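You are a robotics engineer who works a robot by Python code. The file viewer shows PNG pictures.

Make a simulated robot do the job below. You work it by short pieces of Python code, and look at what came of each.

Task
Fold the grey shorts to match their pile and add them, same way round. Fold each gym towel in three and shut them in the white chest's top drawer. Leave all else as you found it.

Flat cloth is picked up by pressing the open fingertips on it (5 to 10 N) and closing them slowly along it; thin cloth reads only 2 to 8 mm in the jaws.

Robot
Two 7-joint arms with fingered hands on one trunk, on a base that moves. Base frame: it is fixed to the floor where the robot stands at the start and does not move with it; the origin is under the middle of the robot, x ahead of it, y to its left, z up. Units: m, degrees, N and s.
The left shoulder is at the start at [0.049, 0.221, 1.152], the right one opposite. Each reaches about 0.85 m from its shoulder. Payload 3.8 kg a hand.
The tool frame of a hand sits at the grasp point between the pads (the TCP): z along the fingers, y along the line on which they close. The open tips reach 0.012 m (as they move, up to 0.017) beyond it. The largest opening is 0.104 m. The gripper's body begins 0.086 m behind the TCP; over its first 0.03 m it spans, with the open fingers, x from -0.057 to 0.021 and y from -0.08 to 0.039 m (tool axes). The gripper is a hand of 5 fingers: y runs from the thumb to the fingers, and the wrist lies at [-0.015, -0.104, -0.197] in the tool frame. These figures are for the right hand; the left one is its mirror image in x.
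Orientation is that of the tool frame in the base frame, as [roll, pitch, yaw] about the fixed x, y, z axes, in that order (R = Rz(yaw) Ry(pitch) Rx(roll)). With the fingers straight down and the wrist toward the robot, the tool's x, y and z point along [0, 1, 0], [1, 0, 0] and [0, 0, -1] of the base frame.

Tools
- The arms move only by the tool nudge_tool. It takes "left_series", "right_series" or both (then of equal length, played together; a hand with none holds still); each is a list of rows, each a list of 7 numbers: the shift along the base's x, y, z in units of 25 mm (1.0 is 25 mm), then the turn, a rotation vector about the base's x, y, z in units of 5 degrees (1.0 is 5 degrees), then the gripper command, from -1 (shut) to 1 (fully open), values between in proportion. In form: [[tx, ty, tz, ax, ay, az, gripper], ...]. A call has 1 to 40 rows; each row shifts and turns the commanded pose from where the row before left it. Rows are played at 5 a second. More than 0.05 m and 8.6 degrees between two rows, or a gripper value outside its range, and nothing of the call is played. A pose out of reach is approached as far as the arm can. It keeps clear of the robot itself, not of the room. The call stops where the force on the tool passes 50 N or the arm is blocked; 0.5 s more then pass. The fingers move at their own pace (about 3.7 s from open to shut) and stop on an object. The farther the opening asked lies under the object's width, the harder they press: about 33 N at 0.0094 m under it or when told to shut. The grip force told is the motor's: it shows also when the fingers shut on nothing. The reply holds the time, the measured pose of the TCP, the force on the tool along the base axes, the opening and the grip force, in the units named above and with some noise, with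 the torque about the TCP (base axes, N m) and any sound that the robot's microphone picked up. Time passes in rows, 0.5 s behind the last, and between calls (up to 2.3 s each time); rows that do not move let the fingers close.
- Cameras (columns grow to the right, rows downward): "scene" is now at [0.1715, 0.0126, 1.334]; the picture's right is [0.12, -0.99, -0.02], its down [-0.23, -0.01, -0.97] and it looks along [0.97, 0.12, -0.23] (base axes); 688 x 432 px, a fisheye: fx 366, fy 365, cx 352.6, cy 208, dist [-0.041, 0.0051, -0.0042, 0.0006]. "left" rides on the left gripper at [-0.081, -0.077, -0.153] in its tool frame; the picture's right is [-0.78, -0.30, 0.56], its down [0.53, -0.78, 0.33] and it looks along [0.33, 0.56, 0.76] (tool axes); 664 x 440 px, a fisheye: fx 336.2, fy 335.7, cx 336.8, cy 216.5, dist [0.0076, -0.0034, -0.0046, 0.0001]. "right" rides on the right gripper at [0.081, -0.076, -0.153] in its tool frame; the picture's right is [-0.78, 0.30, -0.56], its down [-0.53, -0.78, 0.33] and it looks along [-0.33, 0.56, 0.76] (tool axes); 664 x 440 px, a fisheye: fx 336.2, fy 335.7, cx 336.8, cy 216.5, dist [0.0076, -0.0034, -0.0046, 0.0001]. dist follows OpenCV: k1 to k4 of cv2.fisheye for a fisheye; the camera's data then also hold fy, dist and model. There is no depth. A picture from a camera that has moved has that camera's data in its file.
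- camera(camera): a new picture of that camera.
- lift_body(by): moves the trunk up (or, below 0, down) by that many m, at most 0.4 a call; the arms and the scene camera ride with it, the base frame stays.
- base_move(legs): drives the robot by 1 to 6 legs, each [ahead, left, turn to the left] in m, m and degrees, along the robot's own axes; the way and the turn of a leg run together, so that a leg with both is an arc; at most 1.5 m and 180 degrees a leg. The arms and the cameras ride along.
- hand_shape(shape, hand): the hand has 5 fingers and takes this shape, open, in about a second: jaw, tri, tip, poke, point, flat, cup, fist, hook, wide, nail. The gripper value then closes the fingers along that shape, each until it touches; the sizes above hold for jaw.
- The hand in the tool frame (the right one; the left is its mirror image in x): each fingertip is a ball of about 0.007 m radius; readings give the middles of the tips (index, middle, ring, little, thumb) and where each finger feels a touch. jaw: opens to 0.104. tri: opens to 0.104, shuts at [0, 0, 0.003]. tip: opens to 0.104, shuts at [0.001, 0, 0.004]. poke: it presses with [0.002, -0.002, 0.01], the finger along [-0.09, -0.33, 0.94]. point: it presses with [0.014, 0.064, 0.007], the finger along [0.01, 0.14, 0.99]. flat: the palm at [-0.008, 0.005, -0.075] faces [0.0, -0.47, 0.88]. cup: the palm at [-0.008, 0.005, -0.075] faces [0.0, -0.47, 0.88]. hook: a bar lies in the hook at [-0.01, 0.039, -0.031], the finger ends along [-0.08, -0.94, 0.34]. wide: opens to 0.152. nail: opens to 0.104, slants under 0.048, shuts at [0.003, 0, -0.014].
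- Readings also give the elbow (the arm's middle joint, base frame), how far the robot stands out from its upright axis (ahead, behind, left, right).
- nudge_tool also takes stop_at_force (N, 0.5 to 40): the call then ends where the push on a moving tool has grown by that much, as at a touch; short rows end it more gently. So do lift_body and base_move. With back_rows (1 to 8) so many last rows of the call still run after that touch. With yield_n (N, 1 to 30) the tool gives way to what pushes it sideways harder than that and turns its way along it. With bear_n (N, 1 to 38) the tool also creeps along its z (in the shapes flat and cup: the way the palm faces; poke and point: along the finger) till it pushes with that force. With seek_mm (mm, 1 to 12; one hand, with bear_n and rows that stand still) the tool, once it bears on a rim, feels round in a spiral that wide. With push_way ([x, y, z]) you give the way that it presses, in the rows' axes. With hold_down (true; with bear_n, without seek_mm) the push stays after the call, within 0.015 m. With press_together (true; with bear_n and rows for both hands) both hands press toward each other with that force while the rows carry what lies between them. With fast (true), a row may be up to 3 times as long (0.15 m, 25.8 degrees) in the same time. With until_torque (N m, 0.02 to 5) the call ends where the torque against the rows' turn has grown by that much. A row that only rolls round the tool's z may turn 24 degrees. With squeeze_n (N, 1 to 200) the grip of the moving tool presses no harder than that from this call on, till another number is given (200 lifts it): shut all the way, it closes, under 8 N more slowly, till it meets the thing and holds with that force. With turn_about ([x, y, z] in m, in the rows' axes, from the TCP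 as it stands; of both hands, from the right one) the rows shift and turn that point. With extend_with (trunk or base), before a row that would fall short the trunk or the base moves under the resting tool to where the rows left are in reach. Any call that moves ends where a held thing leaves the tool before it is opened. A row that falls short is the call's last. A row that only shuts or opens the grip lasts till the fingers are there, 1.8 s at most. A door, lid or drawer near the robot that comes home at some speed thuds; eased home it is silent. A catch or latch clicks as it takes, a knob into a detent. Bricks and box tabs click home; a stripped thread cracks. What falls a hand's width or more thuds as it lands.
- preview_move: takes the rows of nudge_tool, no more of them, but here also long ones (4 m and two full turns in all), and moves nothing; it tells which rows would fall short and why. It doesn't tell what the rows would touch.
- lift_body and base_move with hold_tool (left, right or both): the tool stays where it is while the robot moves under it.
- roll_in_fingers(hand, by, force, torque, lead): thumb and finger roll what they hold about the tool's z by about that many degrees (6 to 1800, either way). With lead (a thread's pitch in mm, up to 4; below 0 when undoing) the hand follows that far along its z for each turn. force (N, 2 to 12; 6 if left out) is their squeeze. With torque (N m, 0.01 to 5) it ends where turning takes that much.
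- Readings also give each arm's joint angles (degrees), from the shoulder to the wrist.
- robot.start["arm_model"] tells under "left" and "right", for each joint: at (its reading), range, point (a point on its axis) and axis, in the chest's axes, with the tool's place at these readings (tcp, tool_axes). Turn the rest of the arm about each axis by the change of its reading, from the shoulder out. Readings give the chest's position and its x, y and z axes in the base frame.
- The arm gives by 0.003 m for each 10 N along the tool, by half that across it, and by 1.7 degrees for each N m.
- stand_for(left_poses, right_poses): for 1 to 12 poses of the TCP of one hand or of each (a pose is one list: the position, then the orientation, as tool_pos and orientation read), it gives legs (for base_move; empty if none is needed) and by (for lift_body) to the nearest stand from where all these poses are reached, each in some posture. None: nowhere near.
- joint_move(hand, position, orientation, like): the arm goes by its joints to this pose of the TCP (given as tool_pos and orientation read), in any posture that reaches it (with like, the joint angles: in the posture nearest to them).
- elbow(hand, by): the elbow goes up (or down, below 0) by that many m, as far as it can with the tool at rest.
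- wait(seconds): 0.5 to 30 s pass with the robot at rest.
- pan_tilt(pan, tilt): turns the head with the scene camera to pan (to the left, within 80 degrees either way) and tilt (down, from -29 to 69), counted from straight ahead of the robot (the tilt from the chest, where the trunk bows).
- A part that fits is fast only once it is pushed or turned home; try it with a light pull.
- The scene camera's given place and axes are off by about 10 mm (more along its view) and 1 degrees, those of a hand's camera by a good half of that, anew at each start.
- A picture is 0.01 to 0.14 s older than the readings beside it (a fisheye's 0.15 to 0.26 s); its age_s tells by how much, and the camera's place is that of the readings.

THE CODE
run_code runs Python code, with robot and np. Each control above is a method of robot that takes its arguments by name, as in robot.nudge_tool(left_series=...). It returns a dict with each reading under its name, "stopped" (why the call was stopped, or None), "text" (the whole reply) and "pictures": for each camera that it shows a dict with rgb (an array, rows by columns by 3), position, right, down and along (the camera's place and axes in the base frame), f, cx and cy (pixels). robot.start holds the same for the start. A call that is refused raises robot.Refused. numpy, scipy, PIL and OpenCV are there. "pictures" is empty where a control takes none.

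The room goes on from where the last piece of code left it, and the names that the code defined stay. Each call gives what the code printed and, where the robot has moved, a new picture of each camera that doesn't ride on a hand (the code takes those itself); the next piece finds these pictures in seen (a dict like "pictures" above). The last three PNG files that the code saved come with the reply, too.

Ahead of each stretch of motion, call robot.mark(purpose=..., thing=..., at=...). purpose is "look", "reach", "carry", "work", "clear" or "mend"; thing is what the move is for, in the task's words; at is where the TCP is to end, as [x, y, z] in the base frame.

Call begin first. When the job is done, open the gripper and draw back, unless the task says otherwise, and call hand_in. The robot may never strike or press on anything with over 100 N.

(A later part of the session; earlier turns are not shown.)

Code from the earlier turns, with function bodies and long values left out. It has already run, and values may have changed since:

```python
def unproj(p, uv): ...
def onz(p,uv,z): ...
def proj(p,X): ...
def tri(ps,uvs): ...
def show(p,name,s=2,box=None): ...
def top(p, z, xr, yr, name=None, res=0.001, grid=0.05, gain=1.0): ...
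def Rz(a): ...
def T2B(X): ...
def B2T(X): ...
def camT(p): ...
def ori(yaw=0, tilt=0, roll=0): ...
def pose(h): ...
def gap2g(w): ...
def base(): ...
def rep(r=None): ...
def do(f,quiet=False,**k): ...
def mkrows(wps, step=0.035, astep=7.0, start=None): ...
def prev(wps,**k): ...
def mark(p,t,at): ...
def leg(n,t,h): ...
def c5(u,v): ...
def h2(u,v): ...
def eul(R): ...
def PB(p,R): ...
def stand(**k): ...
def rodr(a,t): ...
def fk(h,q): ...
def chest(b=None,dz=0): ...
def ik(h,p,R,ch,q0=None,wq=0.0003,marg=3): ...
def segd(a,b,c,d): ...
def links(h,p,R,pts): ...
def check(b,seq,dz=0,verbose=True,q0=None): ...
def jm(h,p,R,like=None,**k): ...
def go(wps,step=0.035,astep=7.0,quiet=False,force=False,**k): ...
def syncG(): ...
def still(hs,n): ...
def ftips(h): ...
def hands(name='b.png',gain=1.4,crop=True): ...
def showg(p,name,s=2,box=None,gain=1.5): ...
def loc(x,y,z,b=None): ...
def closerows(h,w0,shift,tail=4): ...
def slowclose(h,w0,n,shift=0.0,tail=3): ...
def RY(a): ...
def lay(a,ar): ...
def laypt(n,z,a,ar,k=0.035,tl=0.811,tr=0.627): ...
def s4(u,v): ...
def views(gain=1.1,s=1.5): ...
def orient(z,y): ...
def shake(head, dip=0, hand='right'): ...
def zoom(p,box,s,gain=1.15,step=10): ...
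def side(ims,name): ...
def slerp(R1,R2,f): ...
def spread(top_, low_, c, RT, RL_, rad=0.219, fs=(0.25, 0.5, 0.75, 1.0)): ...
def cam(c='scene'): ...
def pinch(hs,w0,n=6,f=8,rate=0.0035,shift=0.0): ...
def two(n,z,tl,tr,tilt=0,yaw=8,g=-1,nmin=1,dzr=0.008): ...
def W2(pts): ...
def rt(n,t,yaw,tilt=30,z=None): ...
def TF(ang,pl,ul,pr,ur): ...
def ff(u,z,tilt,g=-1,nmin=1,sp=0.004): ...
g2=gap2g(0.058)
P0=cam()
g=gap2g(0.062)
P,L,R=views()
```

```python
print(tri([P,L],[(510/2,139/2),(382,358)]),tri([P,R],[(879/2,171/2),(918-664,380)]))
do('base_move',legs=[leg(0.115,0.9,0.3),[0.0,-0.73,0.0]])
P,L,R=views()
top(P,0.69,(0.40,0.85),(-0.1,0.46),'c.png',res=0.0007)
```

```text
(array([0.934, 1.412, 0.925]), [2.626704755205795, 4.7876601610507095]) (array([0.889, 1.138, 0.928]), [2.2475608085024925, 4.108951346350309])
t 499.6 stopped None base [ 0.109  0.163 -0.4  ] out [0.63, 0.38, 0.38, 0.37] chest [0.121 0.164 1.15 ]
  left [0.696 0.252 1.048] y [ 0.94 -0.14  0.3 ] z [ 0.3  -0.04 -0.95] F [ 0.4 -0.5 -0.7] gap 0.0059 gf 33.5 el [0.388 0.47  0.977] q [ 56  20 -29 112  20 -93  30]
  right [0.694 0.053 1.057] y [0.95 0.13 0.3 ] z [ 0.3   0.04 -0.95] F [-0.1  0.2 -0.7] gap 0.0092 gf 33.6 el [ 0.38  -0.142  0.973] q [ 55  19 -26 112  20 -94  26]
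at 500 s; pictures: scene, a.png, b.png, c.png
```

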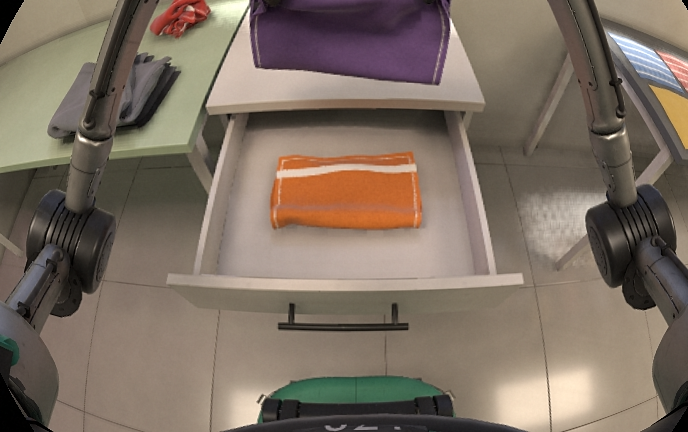

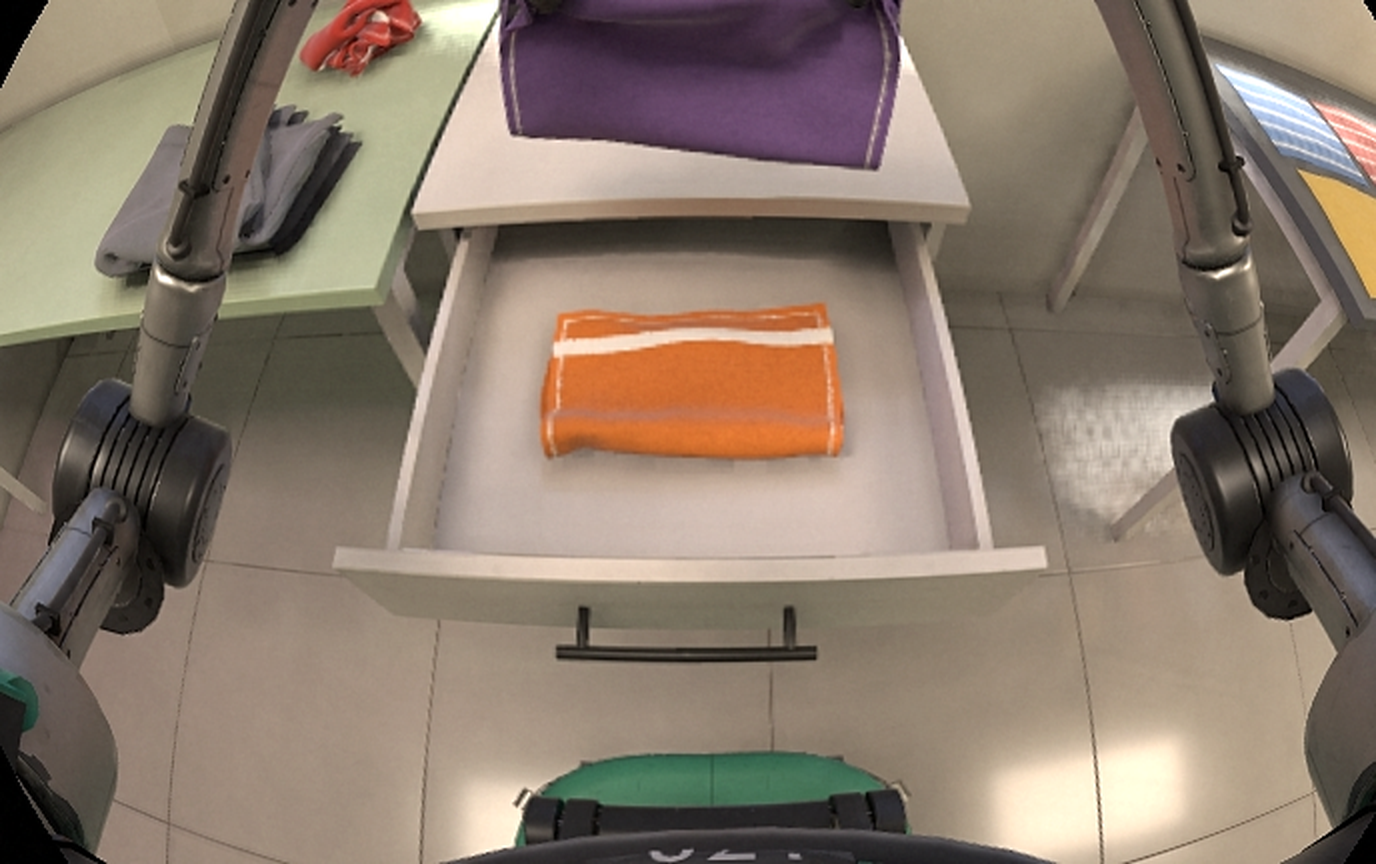

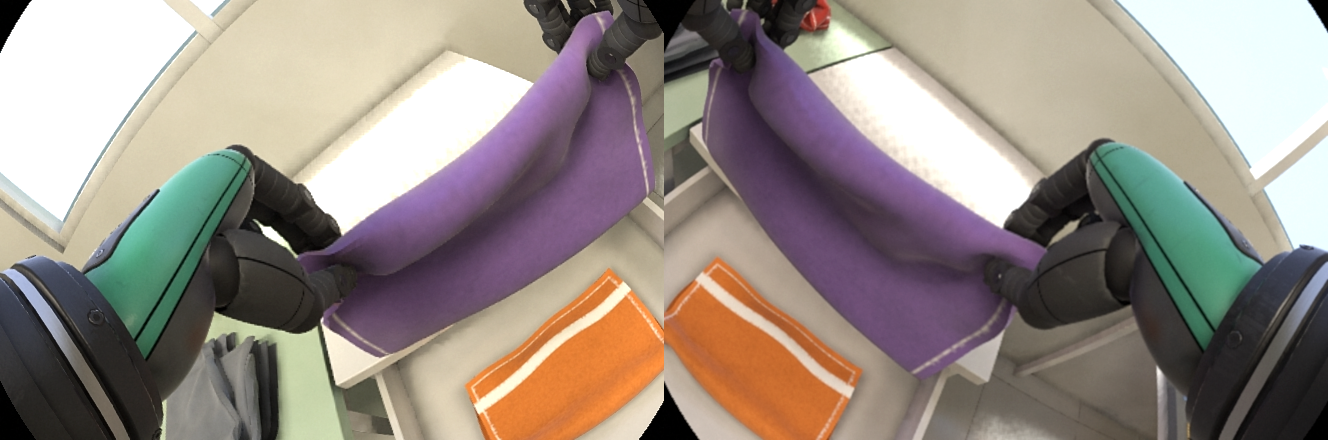

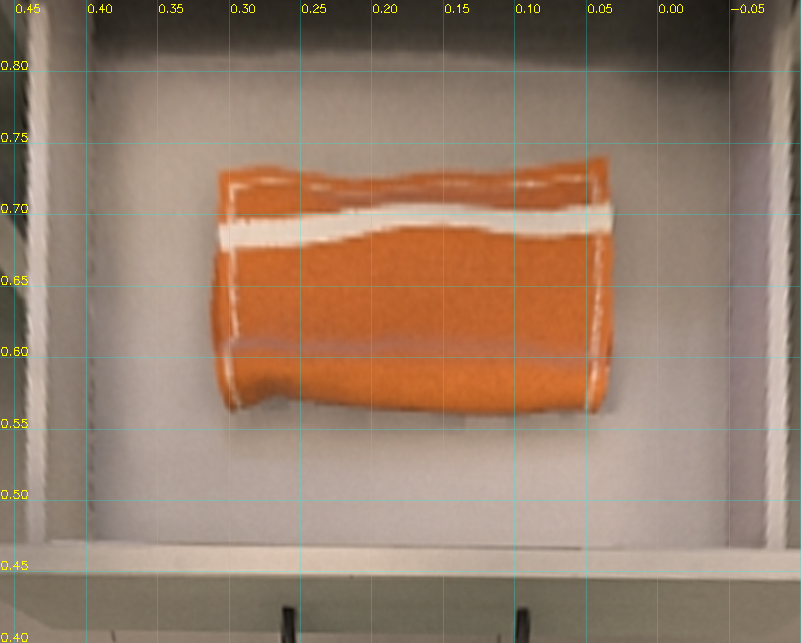

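```python
tl,tr=0.260,0.061
mark('carry','purple gym towel',[0.607,tl,0.725])
def tw(n,z,tilt,dn=0.0,g=-1,nmin=1):
    a,c=two(n,z,tl,tr,tilt=tilt,g=g,nmin=nmin); c[0][0]+=dn; return a,c
go(W2([tw(0.712,0.95,16,0.02),tw(0.716,0.838,14,0.028)]),step=0.03,quiet=True)
go(W2([tw(0.702,0.806,14,0.02),tw(0.665,0.77,15,0.008),tw(0.63,0.745,17,0.002)]),step=0.018)
P,L,R=views()
```

```text
t 504.9 stopped None base [ 0.109  0.163 -0.4  ] out [0.57, 0.38, 0.42, 0.4] chest [0.121 0.164 1.149]
  left [0.63  0.261 0.746] y [ 0.95 -0.13  0.29] z [ 0.28 -0.04 -0.96] F [ 0.4 -0.3 -0.3] gap 0.0053 gf 32.7 el [0.223 0.506 0.883] q [ 16  28 -36 110  -6 -55  42]
  right [0.632 0.06  0.753] y [0.95 0.13 0.28] z [ 0.28  0.04 -0.96] F [ 0.2  0.4 -0.9] gap 0.0089 gf 32.7 el [ 0.214 -0.168  0.878] q [ 15  25 -34 110  -4 -55  37]
   left joints allow a turn about the tool's z of: [230.0, -80.0] | right joints allow a turn about the tool's z of: [70.0, -230.0]
at 505 s; pictures: scene, a.png, b.png
```

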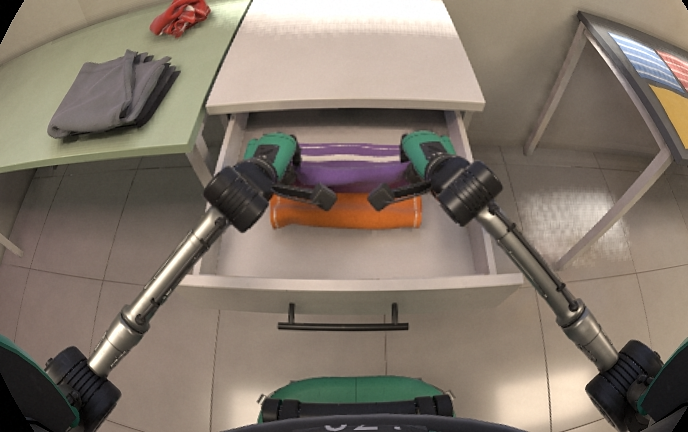

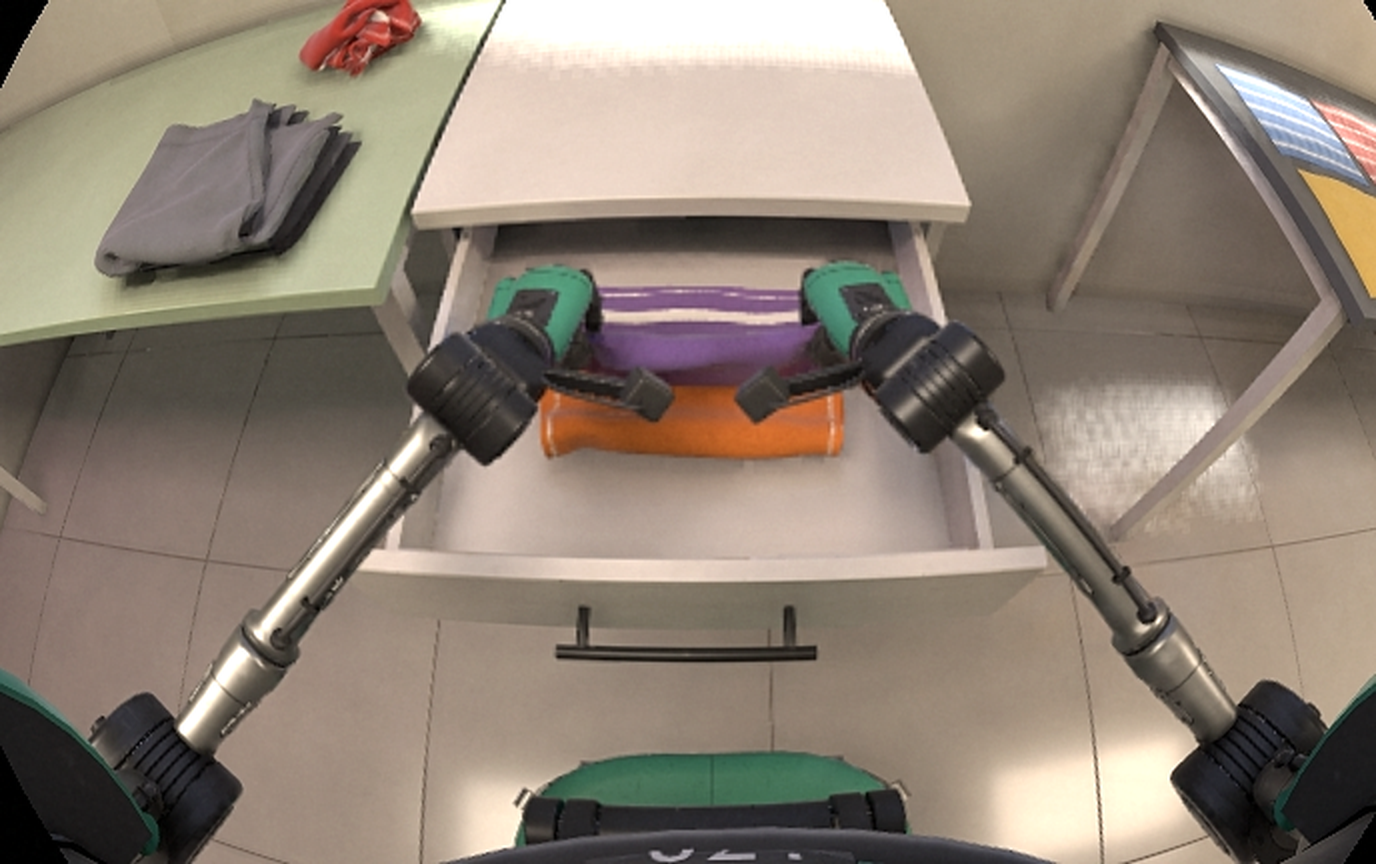

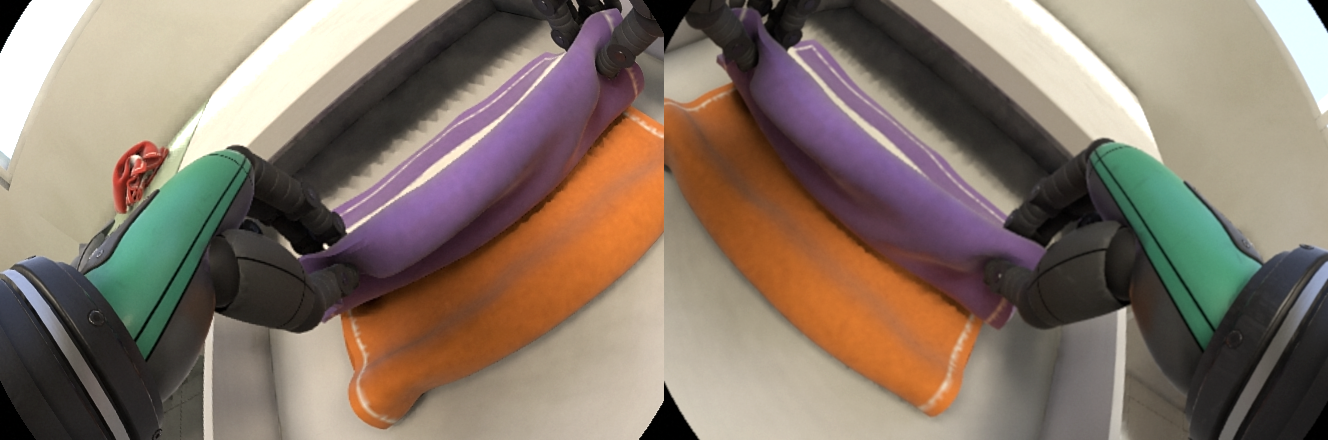

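```python
tl,tr=0.263,0.064
go(W2([tw(0.604,0.724,19)]),step=0.009,quiet=True)
mark('clear','purple gym towel',[0.60,0.32,0.93])
g=gap2g(0.045)
go(W2([tw(0.582,0.727,12,0,g,8),tw(0.567,0.738,9,0,g,3),tw(0.57,0.785,8,0,g)]),step=0.02,quiet=True)
go(W2([two(0.61,0.94,tl+0.06,tr-0.04,tilt=12,g=g)]),step=0.04)
P,L,R=views()
top(P,0.71,(0.42,0.85),(-0.08,0.44),'c.png',res=0.0007)
```

```text
t 512.3 stopped None base [ 0.109  0.163 -0.4  ] out [0.56, 0.38, 0.46, 0.41] chest [0.12  0.164 1.15 ]
  left [0.611 0.324 0.941] y [ 0.97 -0.14  0.21] z [ 0.2  -0.02 -0.98] F [-0.1 -0.3 -0.2] gap 0.0436 gf 0.0 el [0.276 0.549 0.929] q [ 29  36 -20 131  24 -87  31]
  right [0.609 0.024 0.949] y [0.97 0.14 0.21] z [ 0.2   0.03 -0.98] F [-0.   0.4 -0.6] gap 0.0436 gf 0.3 el [ 0.283 -0.182  0.91 ] q [ 31  27 -21 130  18 -92  27]
   left joints allow a turn about the tool's z of: [220.0, -70.0] | right joints allow a turn about the tool's z of: [70.0, -220.0]
at 512 s; pictures: scene, a.png, b.png, c.png
```

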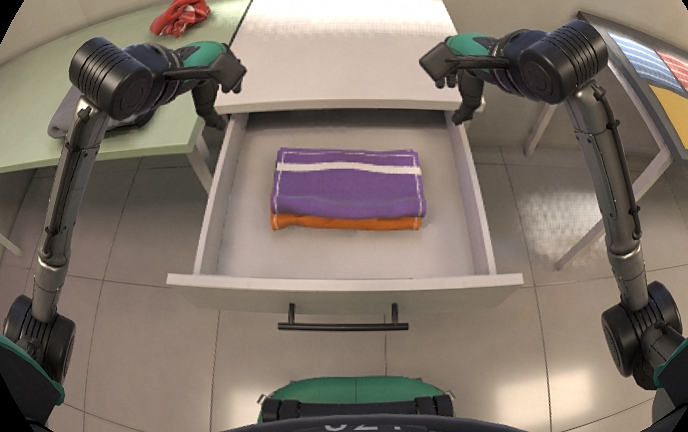

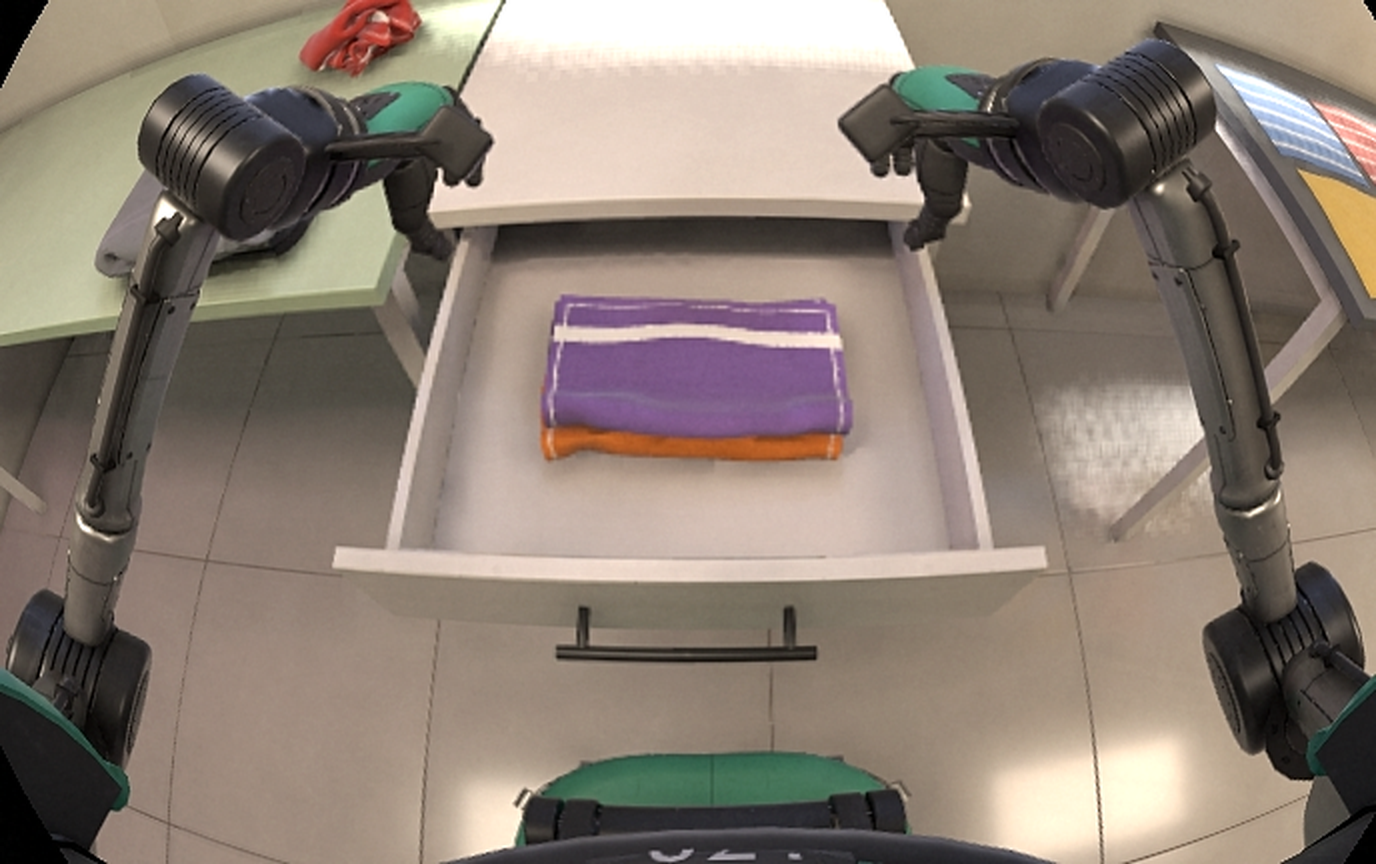

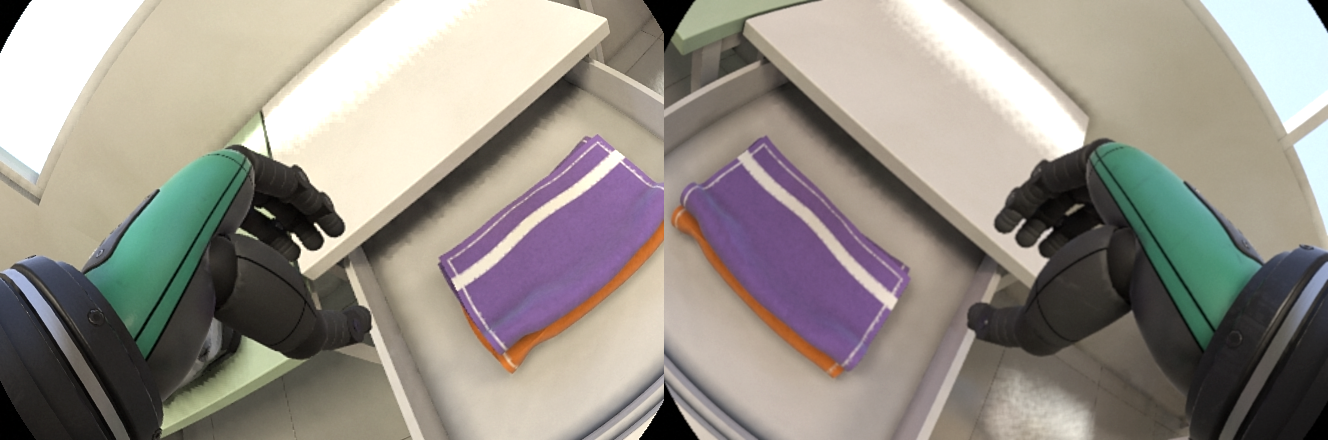

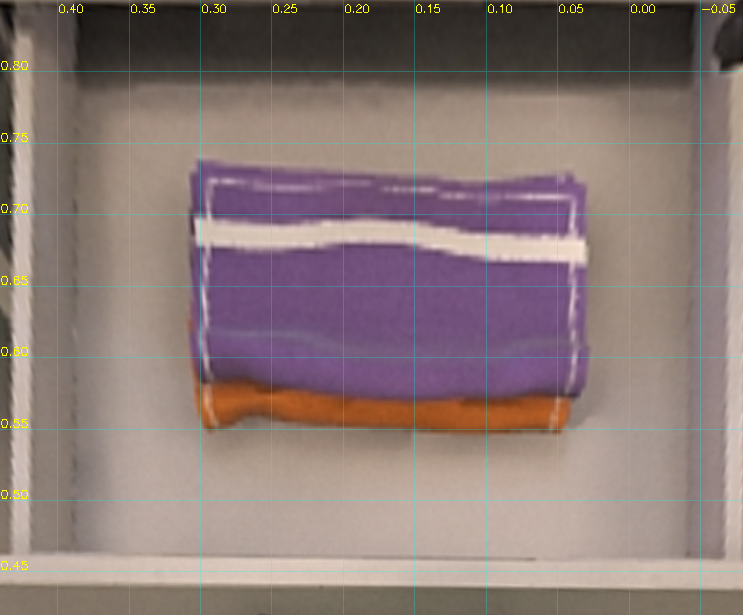

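```python
print(tri([L,R],[(508,357),(22,195)]),tri([P,R],[(850/2,430/2),(188,368)]),tri([P,L],[(546/2,420/2),(508,357)]))
P_dr=P
mark('reach','red gym towel',[0.95,0.70,0.95])
do('base_move',legs=[leg(0.115,0.83,-0.4),[0.335,0.0,0.0]])
P,L,R=views()
```

```text
(array([0.58 , 0.286, 0.73 ]), [8.209181467034925, 7.387361555680839]) (array([0.566, 0.032, 0.726]), [2.2858509108683083, 3.797424647760765]) (array([0.565, 0.287, 0.75 ]), [1.3772819978755402, 2.4551416521749827])
t 519.3 stopped None base [ 0.456  0.823 -0.6  ] out [0.56, 0.38, 0.46, 0.41] chest [0.464 0.826 1.15 ]
  left [0.955 0.984 0.941] y [ 0.97 -0.15  0.21] z [ 0.21 -0.03 -0.98] F [ 0.1 -0.3  0.2] gap 0.0436 gf 0.0 el [0.621 1.21  0.929] q [ 29  36 -20 131  24 -87  31]
  right [0.952 0.684 0.949] y [0.97 0.13 0.21] z [ 0.2   0.03 -0.98] F [-0.1  0.4 -0.7] gap 0.0436 gf 0.1 el [0.626 0.48  0.91 ] q [ 31  27 -22 130  18 -92  27]
at 519 s; pictures: scene, a.png, b.png
```

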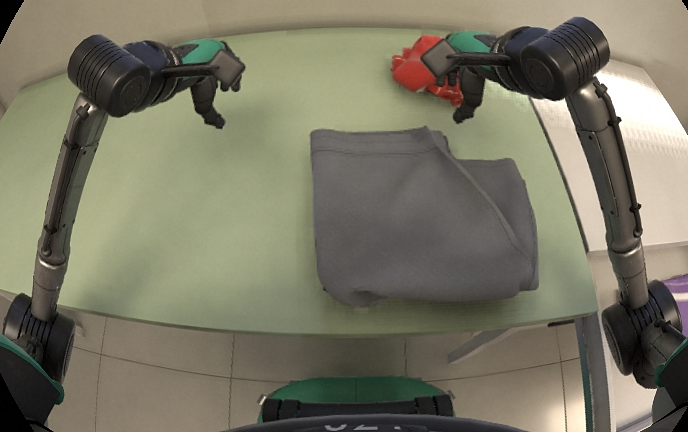

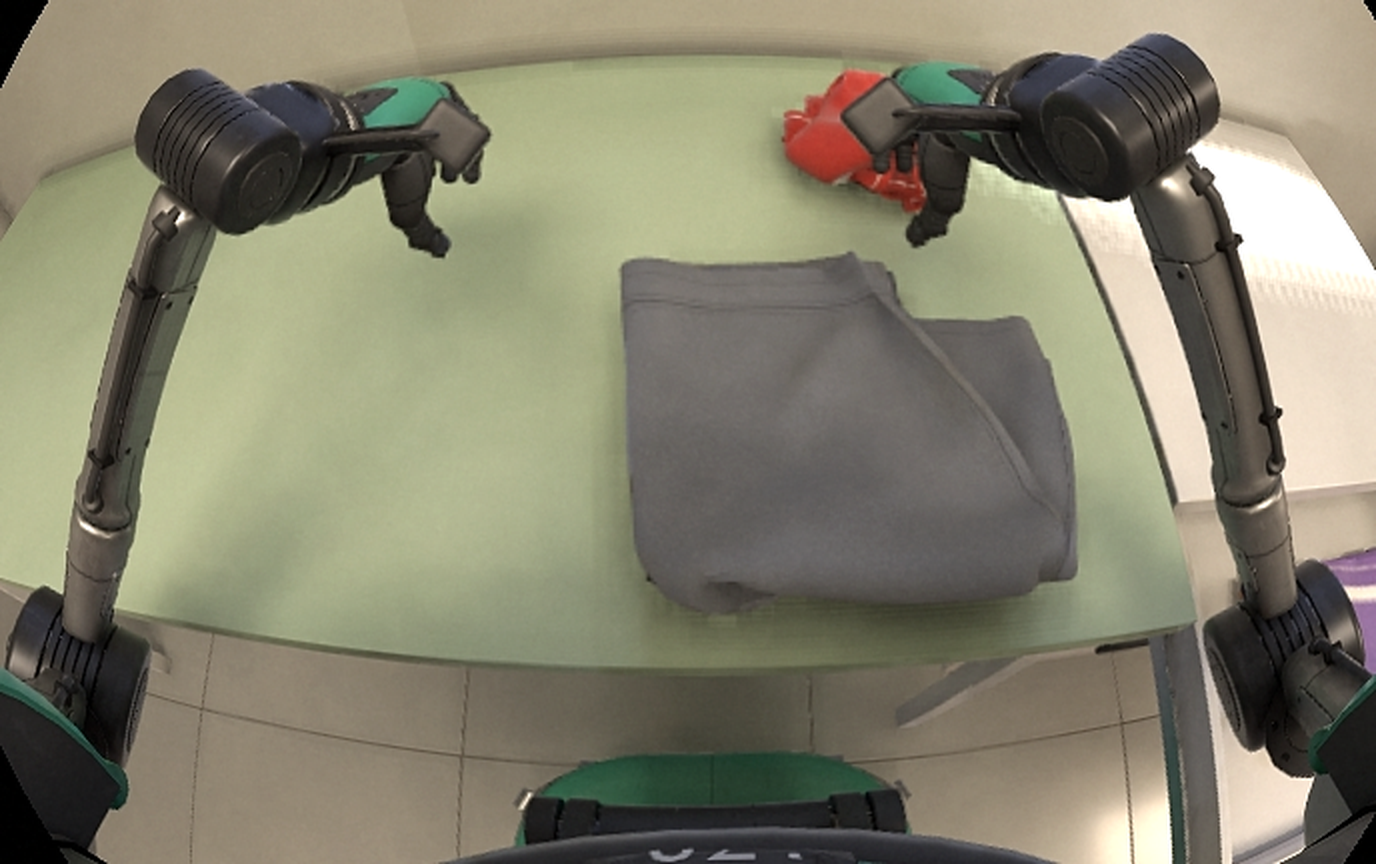

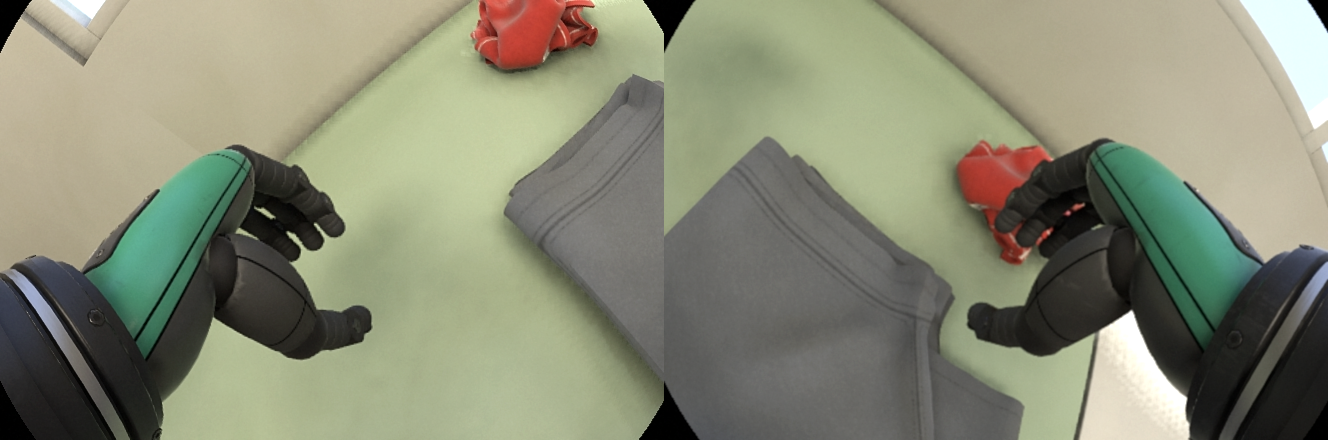

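```python
g=gap2g(0.046)
mark('reach','red gym towel',[1.09,0.58,0.90])
go({'right':[([1.02,0.60,0.94],ori(8,12),g),([1.09,0.545,0.91],ori(5,12),g)]},step=0.035)
P,L,R=views()
showg(R,'a.png',5,(150,60,400,260),1.15)
showg(P,'c.png',8,(380,20,500,115),1.15)
```

```text
t 521.2 stopped None base [ 0.456  0.823 -0.6  ] out [0.7, 0.38, 0.46, 0.43] chest [0.464 0.826 1.15 ]
  left [0.955 0.984 0.94 ] y [ 0.97 -0.15  0.21] z [ 0.21 -0.03 -0.98] F [ 0.3 -0.4 -0.1] gap 0.0436 gf 0.0 el [0.621 1.21  0.929] q [ 29  36 -20 131  24 -87  31]
  right [1.091 0.545 0.91 ] y [0.97 0.08 0.21] z [ 0.21  0.02 -0.98] F [-0.4  0.2 -0.6] gap 0.0439 gf 0.1 el [0.656 0.461 0.942] q [ 40  30 -12  95  30 -71   9]
   right joints allow a turn about the tool's z of: [140.0, -100.0]
at 521 s; pictures: scene, b.png, a.png, c.png
```

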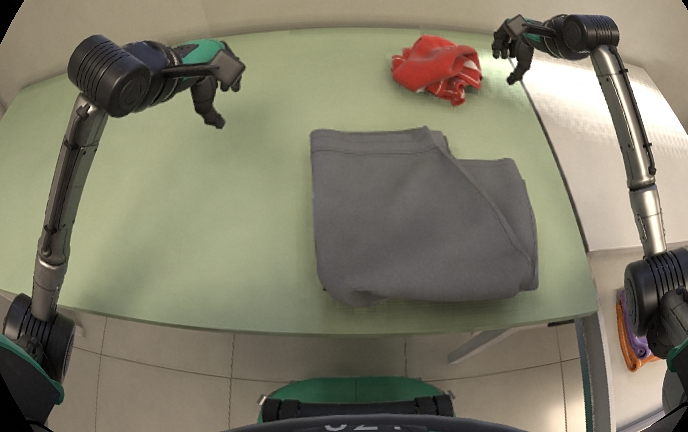

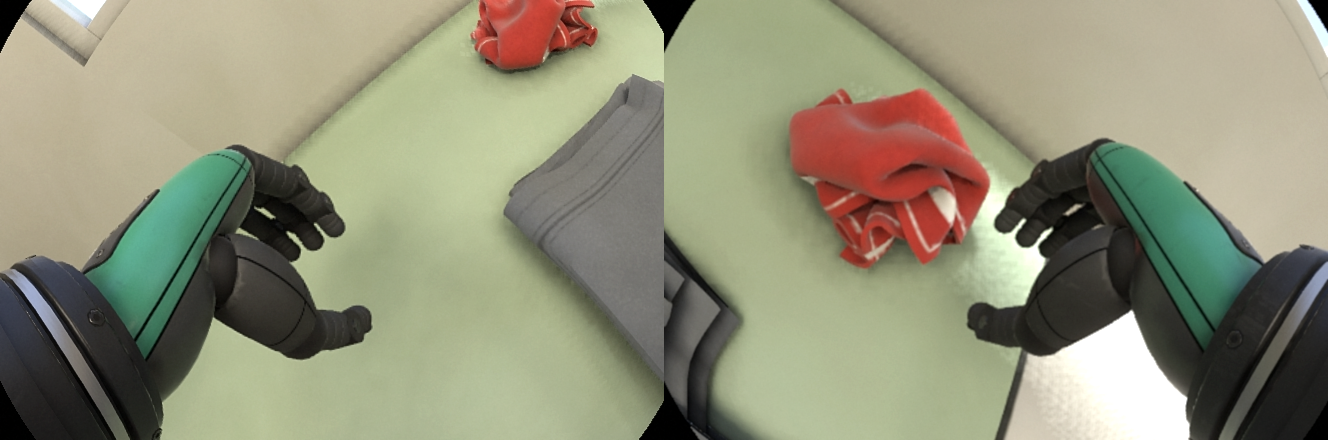

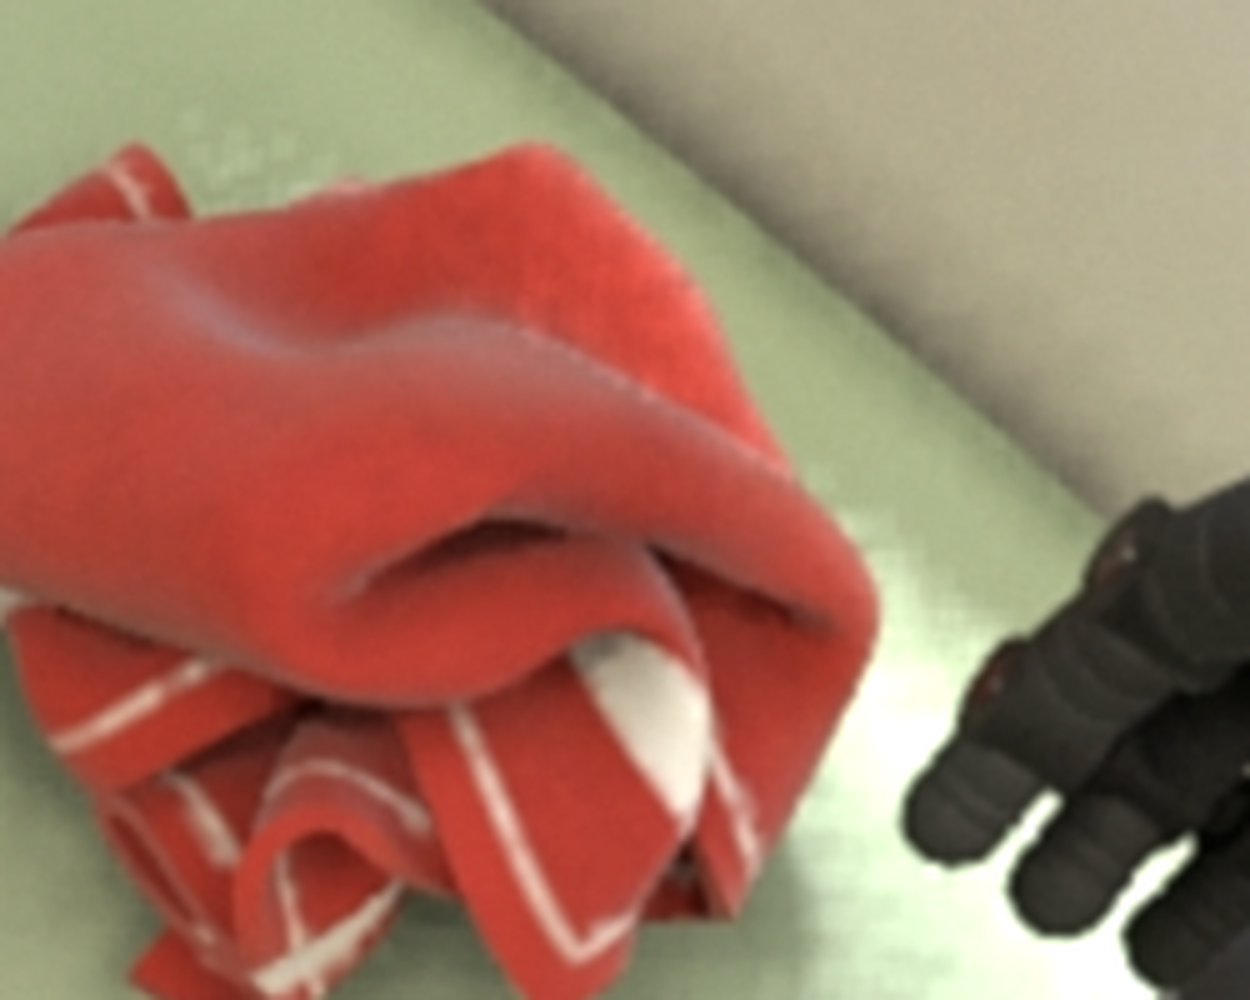

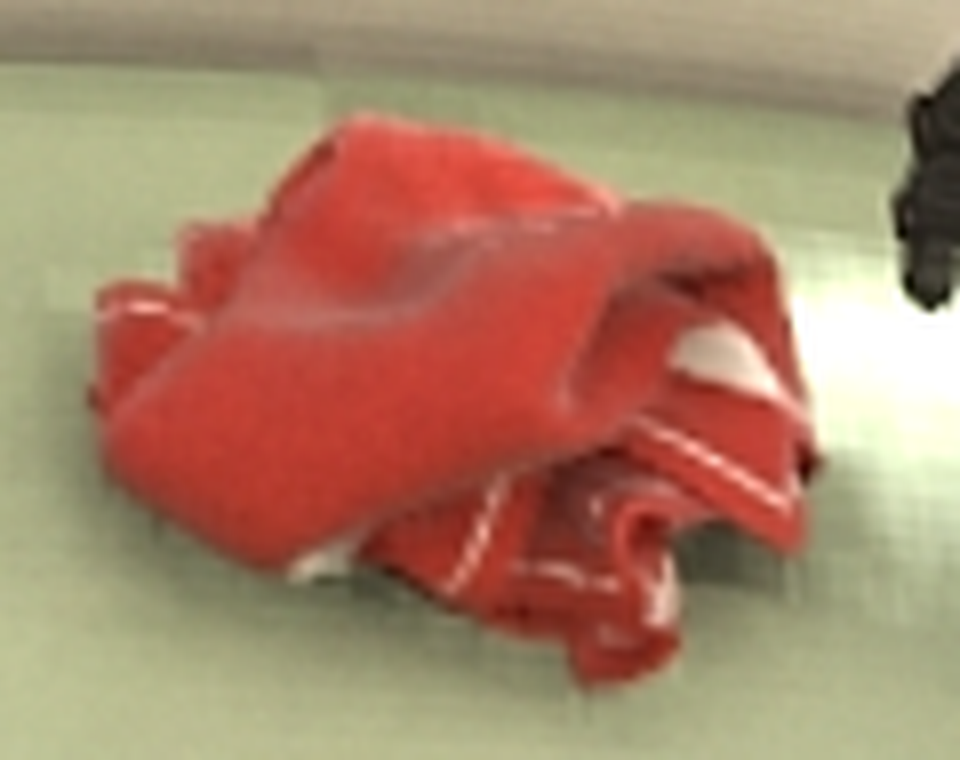

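```python
side([zoom(R,(130,150,330,285),7)],'a.png')
side([zoom(P,(415,45,495,115),10),zoom(L,(530,0,610,70),10)],'c.png')
print('C1',tri([P,R],[(380+800/8,20+550/8),(260,264)]))
print('C1 seam',tri([P,R],[(380+790/8,20+508/8),(265,251)]))
print('stripe',tri([P,R],[(380+670/8,20+360/8),(264,191)]))
print('seam in',tri([P,R],[(380+637/8,20+422/8),(242,202)]))
print('C2',tri([P,R],[(380+585/8,20+685/8),(176,256)]))
```

```text
C1 (array([1.116, 0.572, 0.836]), [2.816356014319123, 7.15844828054353])
C1 seam (array([1.124, 0.574, 0.842]), [2.6913716915362604, 6.83168217181883])
stripe (array([1.163, 0.598, 0.854]), [2.5809184707155506, 6.341626702843848])
seam in (array([1.149, 0.608, 0.844]), [2.820996081236421, 6.9656115016392866])
C2 (array([1.097, 0.625, 0.805]), [2.230008916502808, 5.473281553498884])
at 521 s; pictures: a.png, c.png
```

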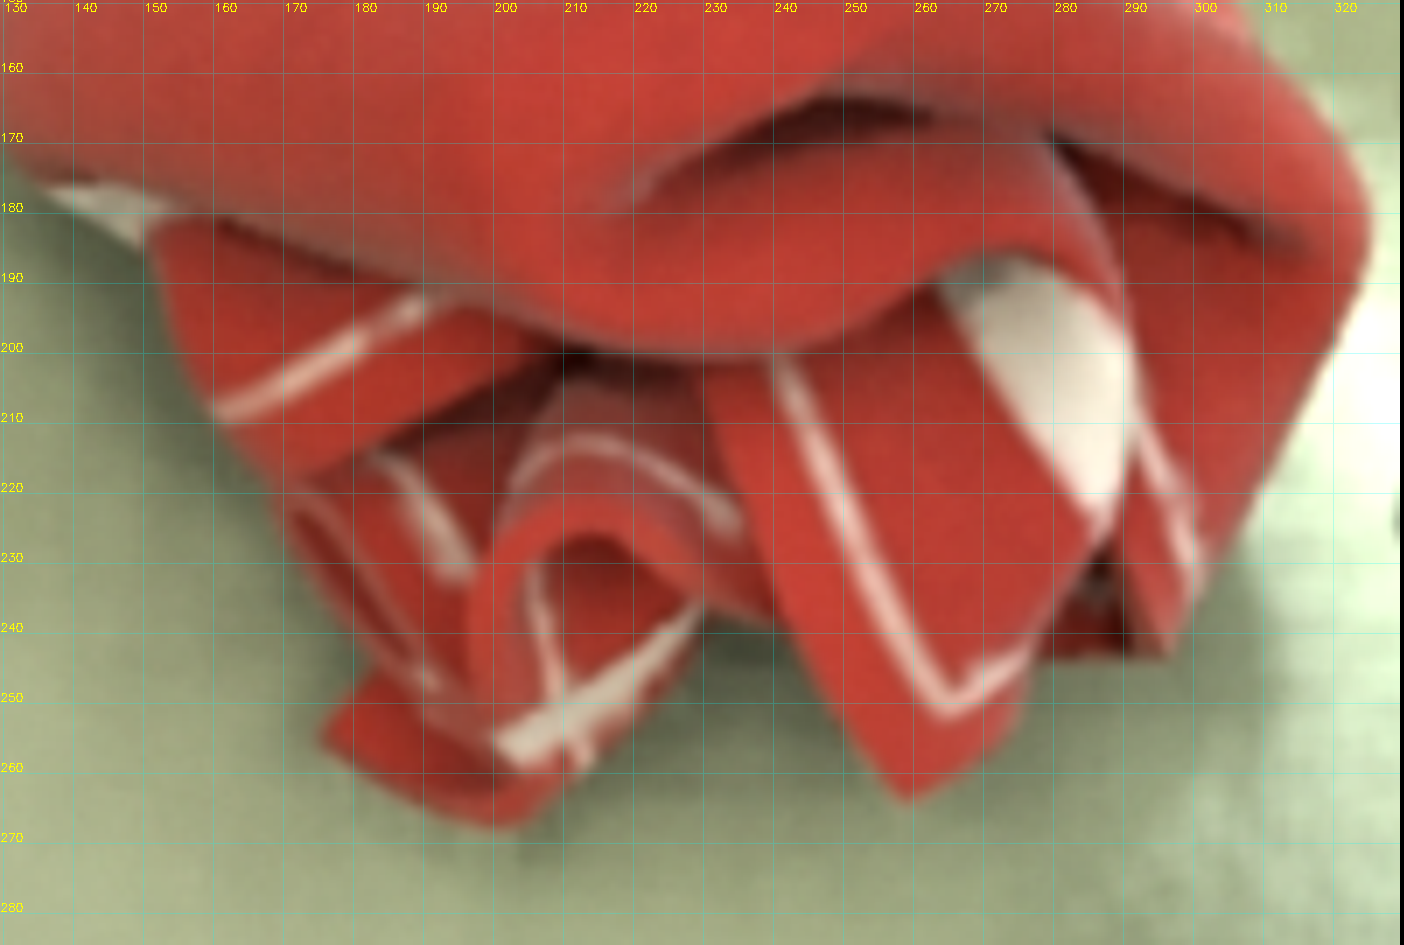

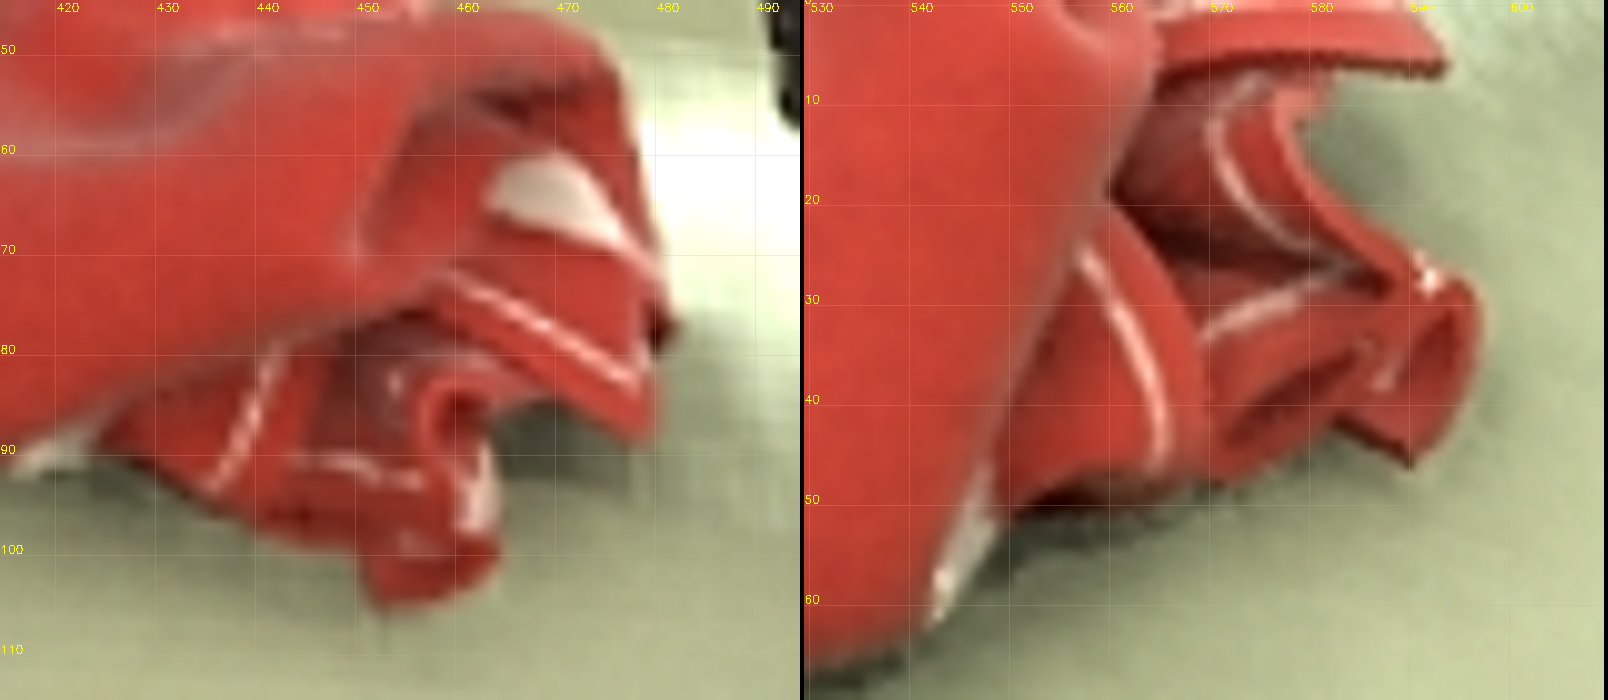

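```python
R1=R
g=gap2g(0.04); Rc=ori(18,40)
mark('reach','red gym towel',[1.142,0.583,0.842])
go({'right':[([1.088,0.555,0.872],Rc,g)]},step=0.02,astep=6)
P,L,R=views()
side([zoom(R,(200,130,400,310),6)],'a.png')
```

```text
t 523.0 stopped None base [ 0.456  0.823 -0.6  ] out [0.68, 0.38, 0.46, 0.46] chest [0.465 0.827 1.15 ]
  left [0.956 0.984 0.94 ] y [ 0.97 -0.15  0.21] z [ 0.2  -0.03 -0.98] F [ 0.4 -0.2 -0.2] gap 0.0436 gf 0.2 el [0.621 1.21  0.929] q [ 29  36 -20 131  24 -87  31]
  right [1.087 0.555 0.872] y [0.73 0.24 0.64] z [ 0.61  0.19 -0.77] F [-0.2  0.  -0.3] gap 0.0406 gf 0.0 el [0.571 0.435 0.915] q [ 19  36  -9  97  54 -26 -17]
   right joints allow a turn about the tool's z of: [50.0, -180.0]
at 523 s; pictures: scene, b.png, a.png
```

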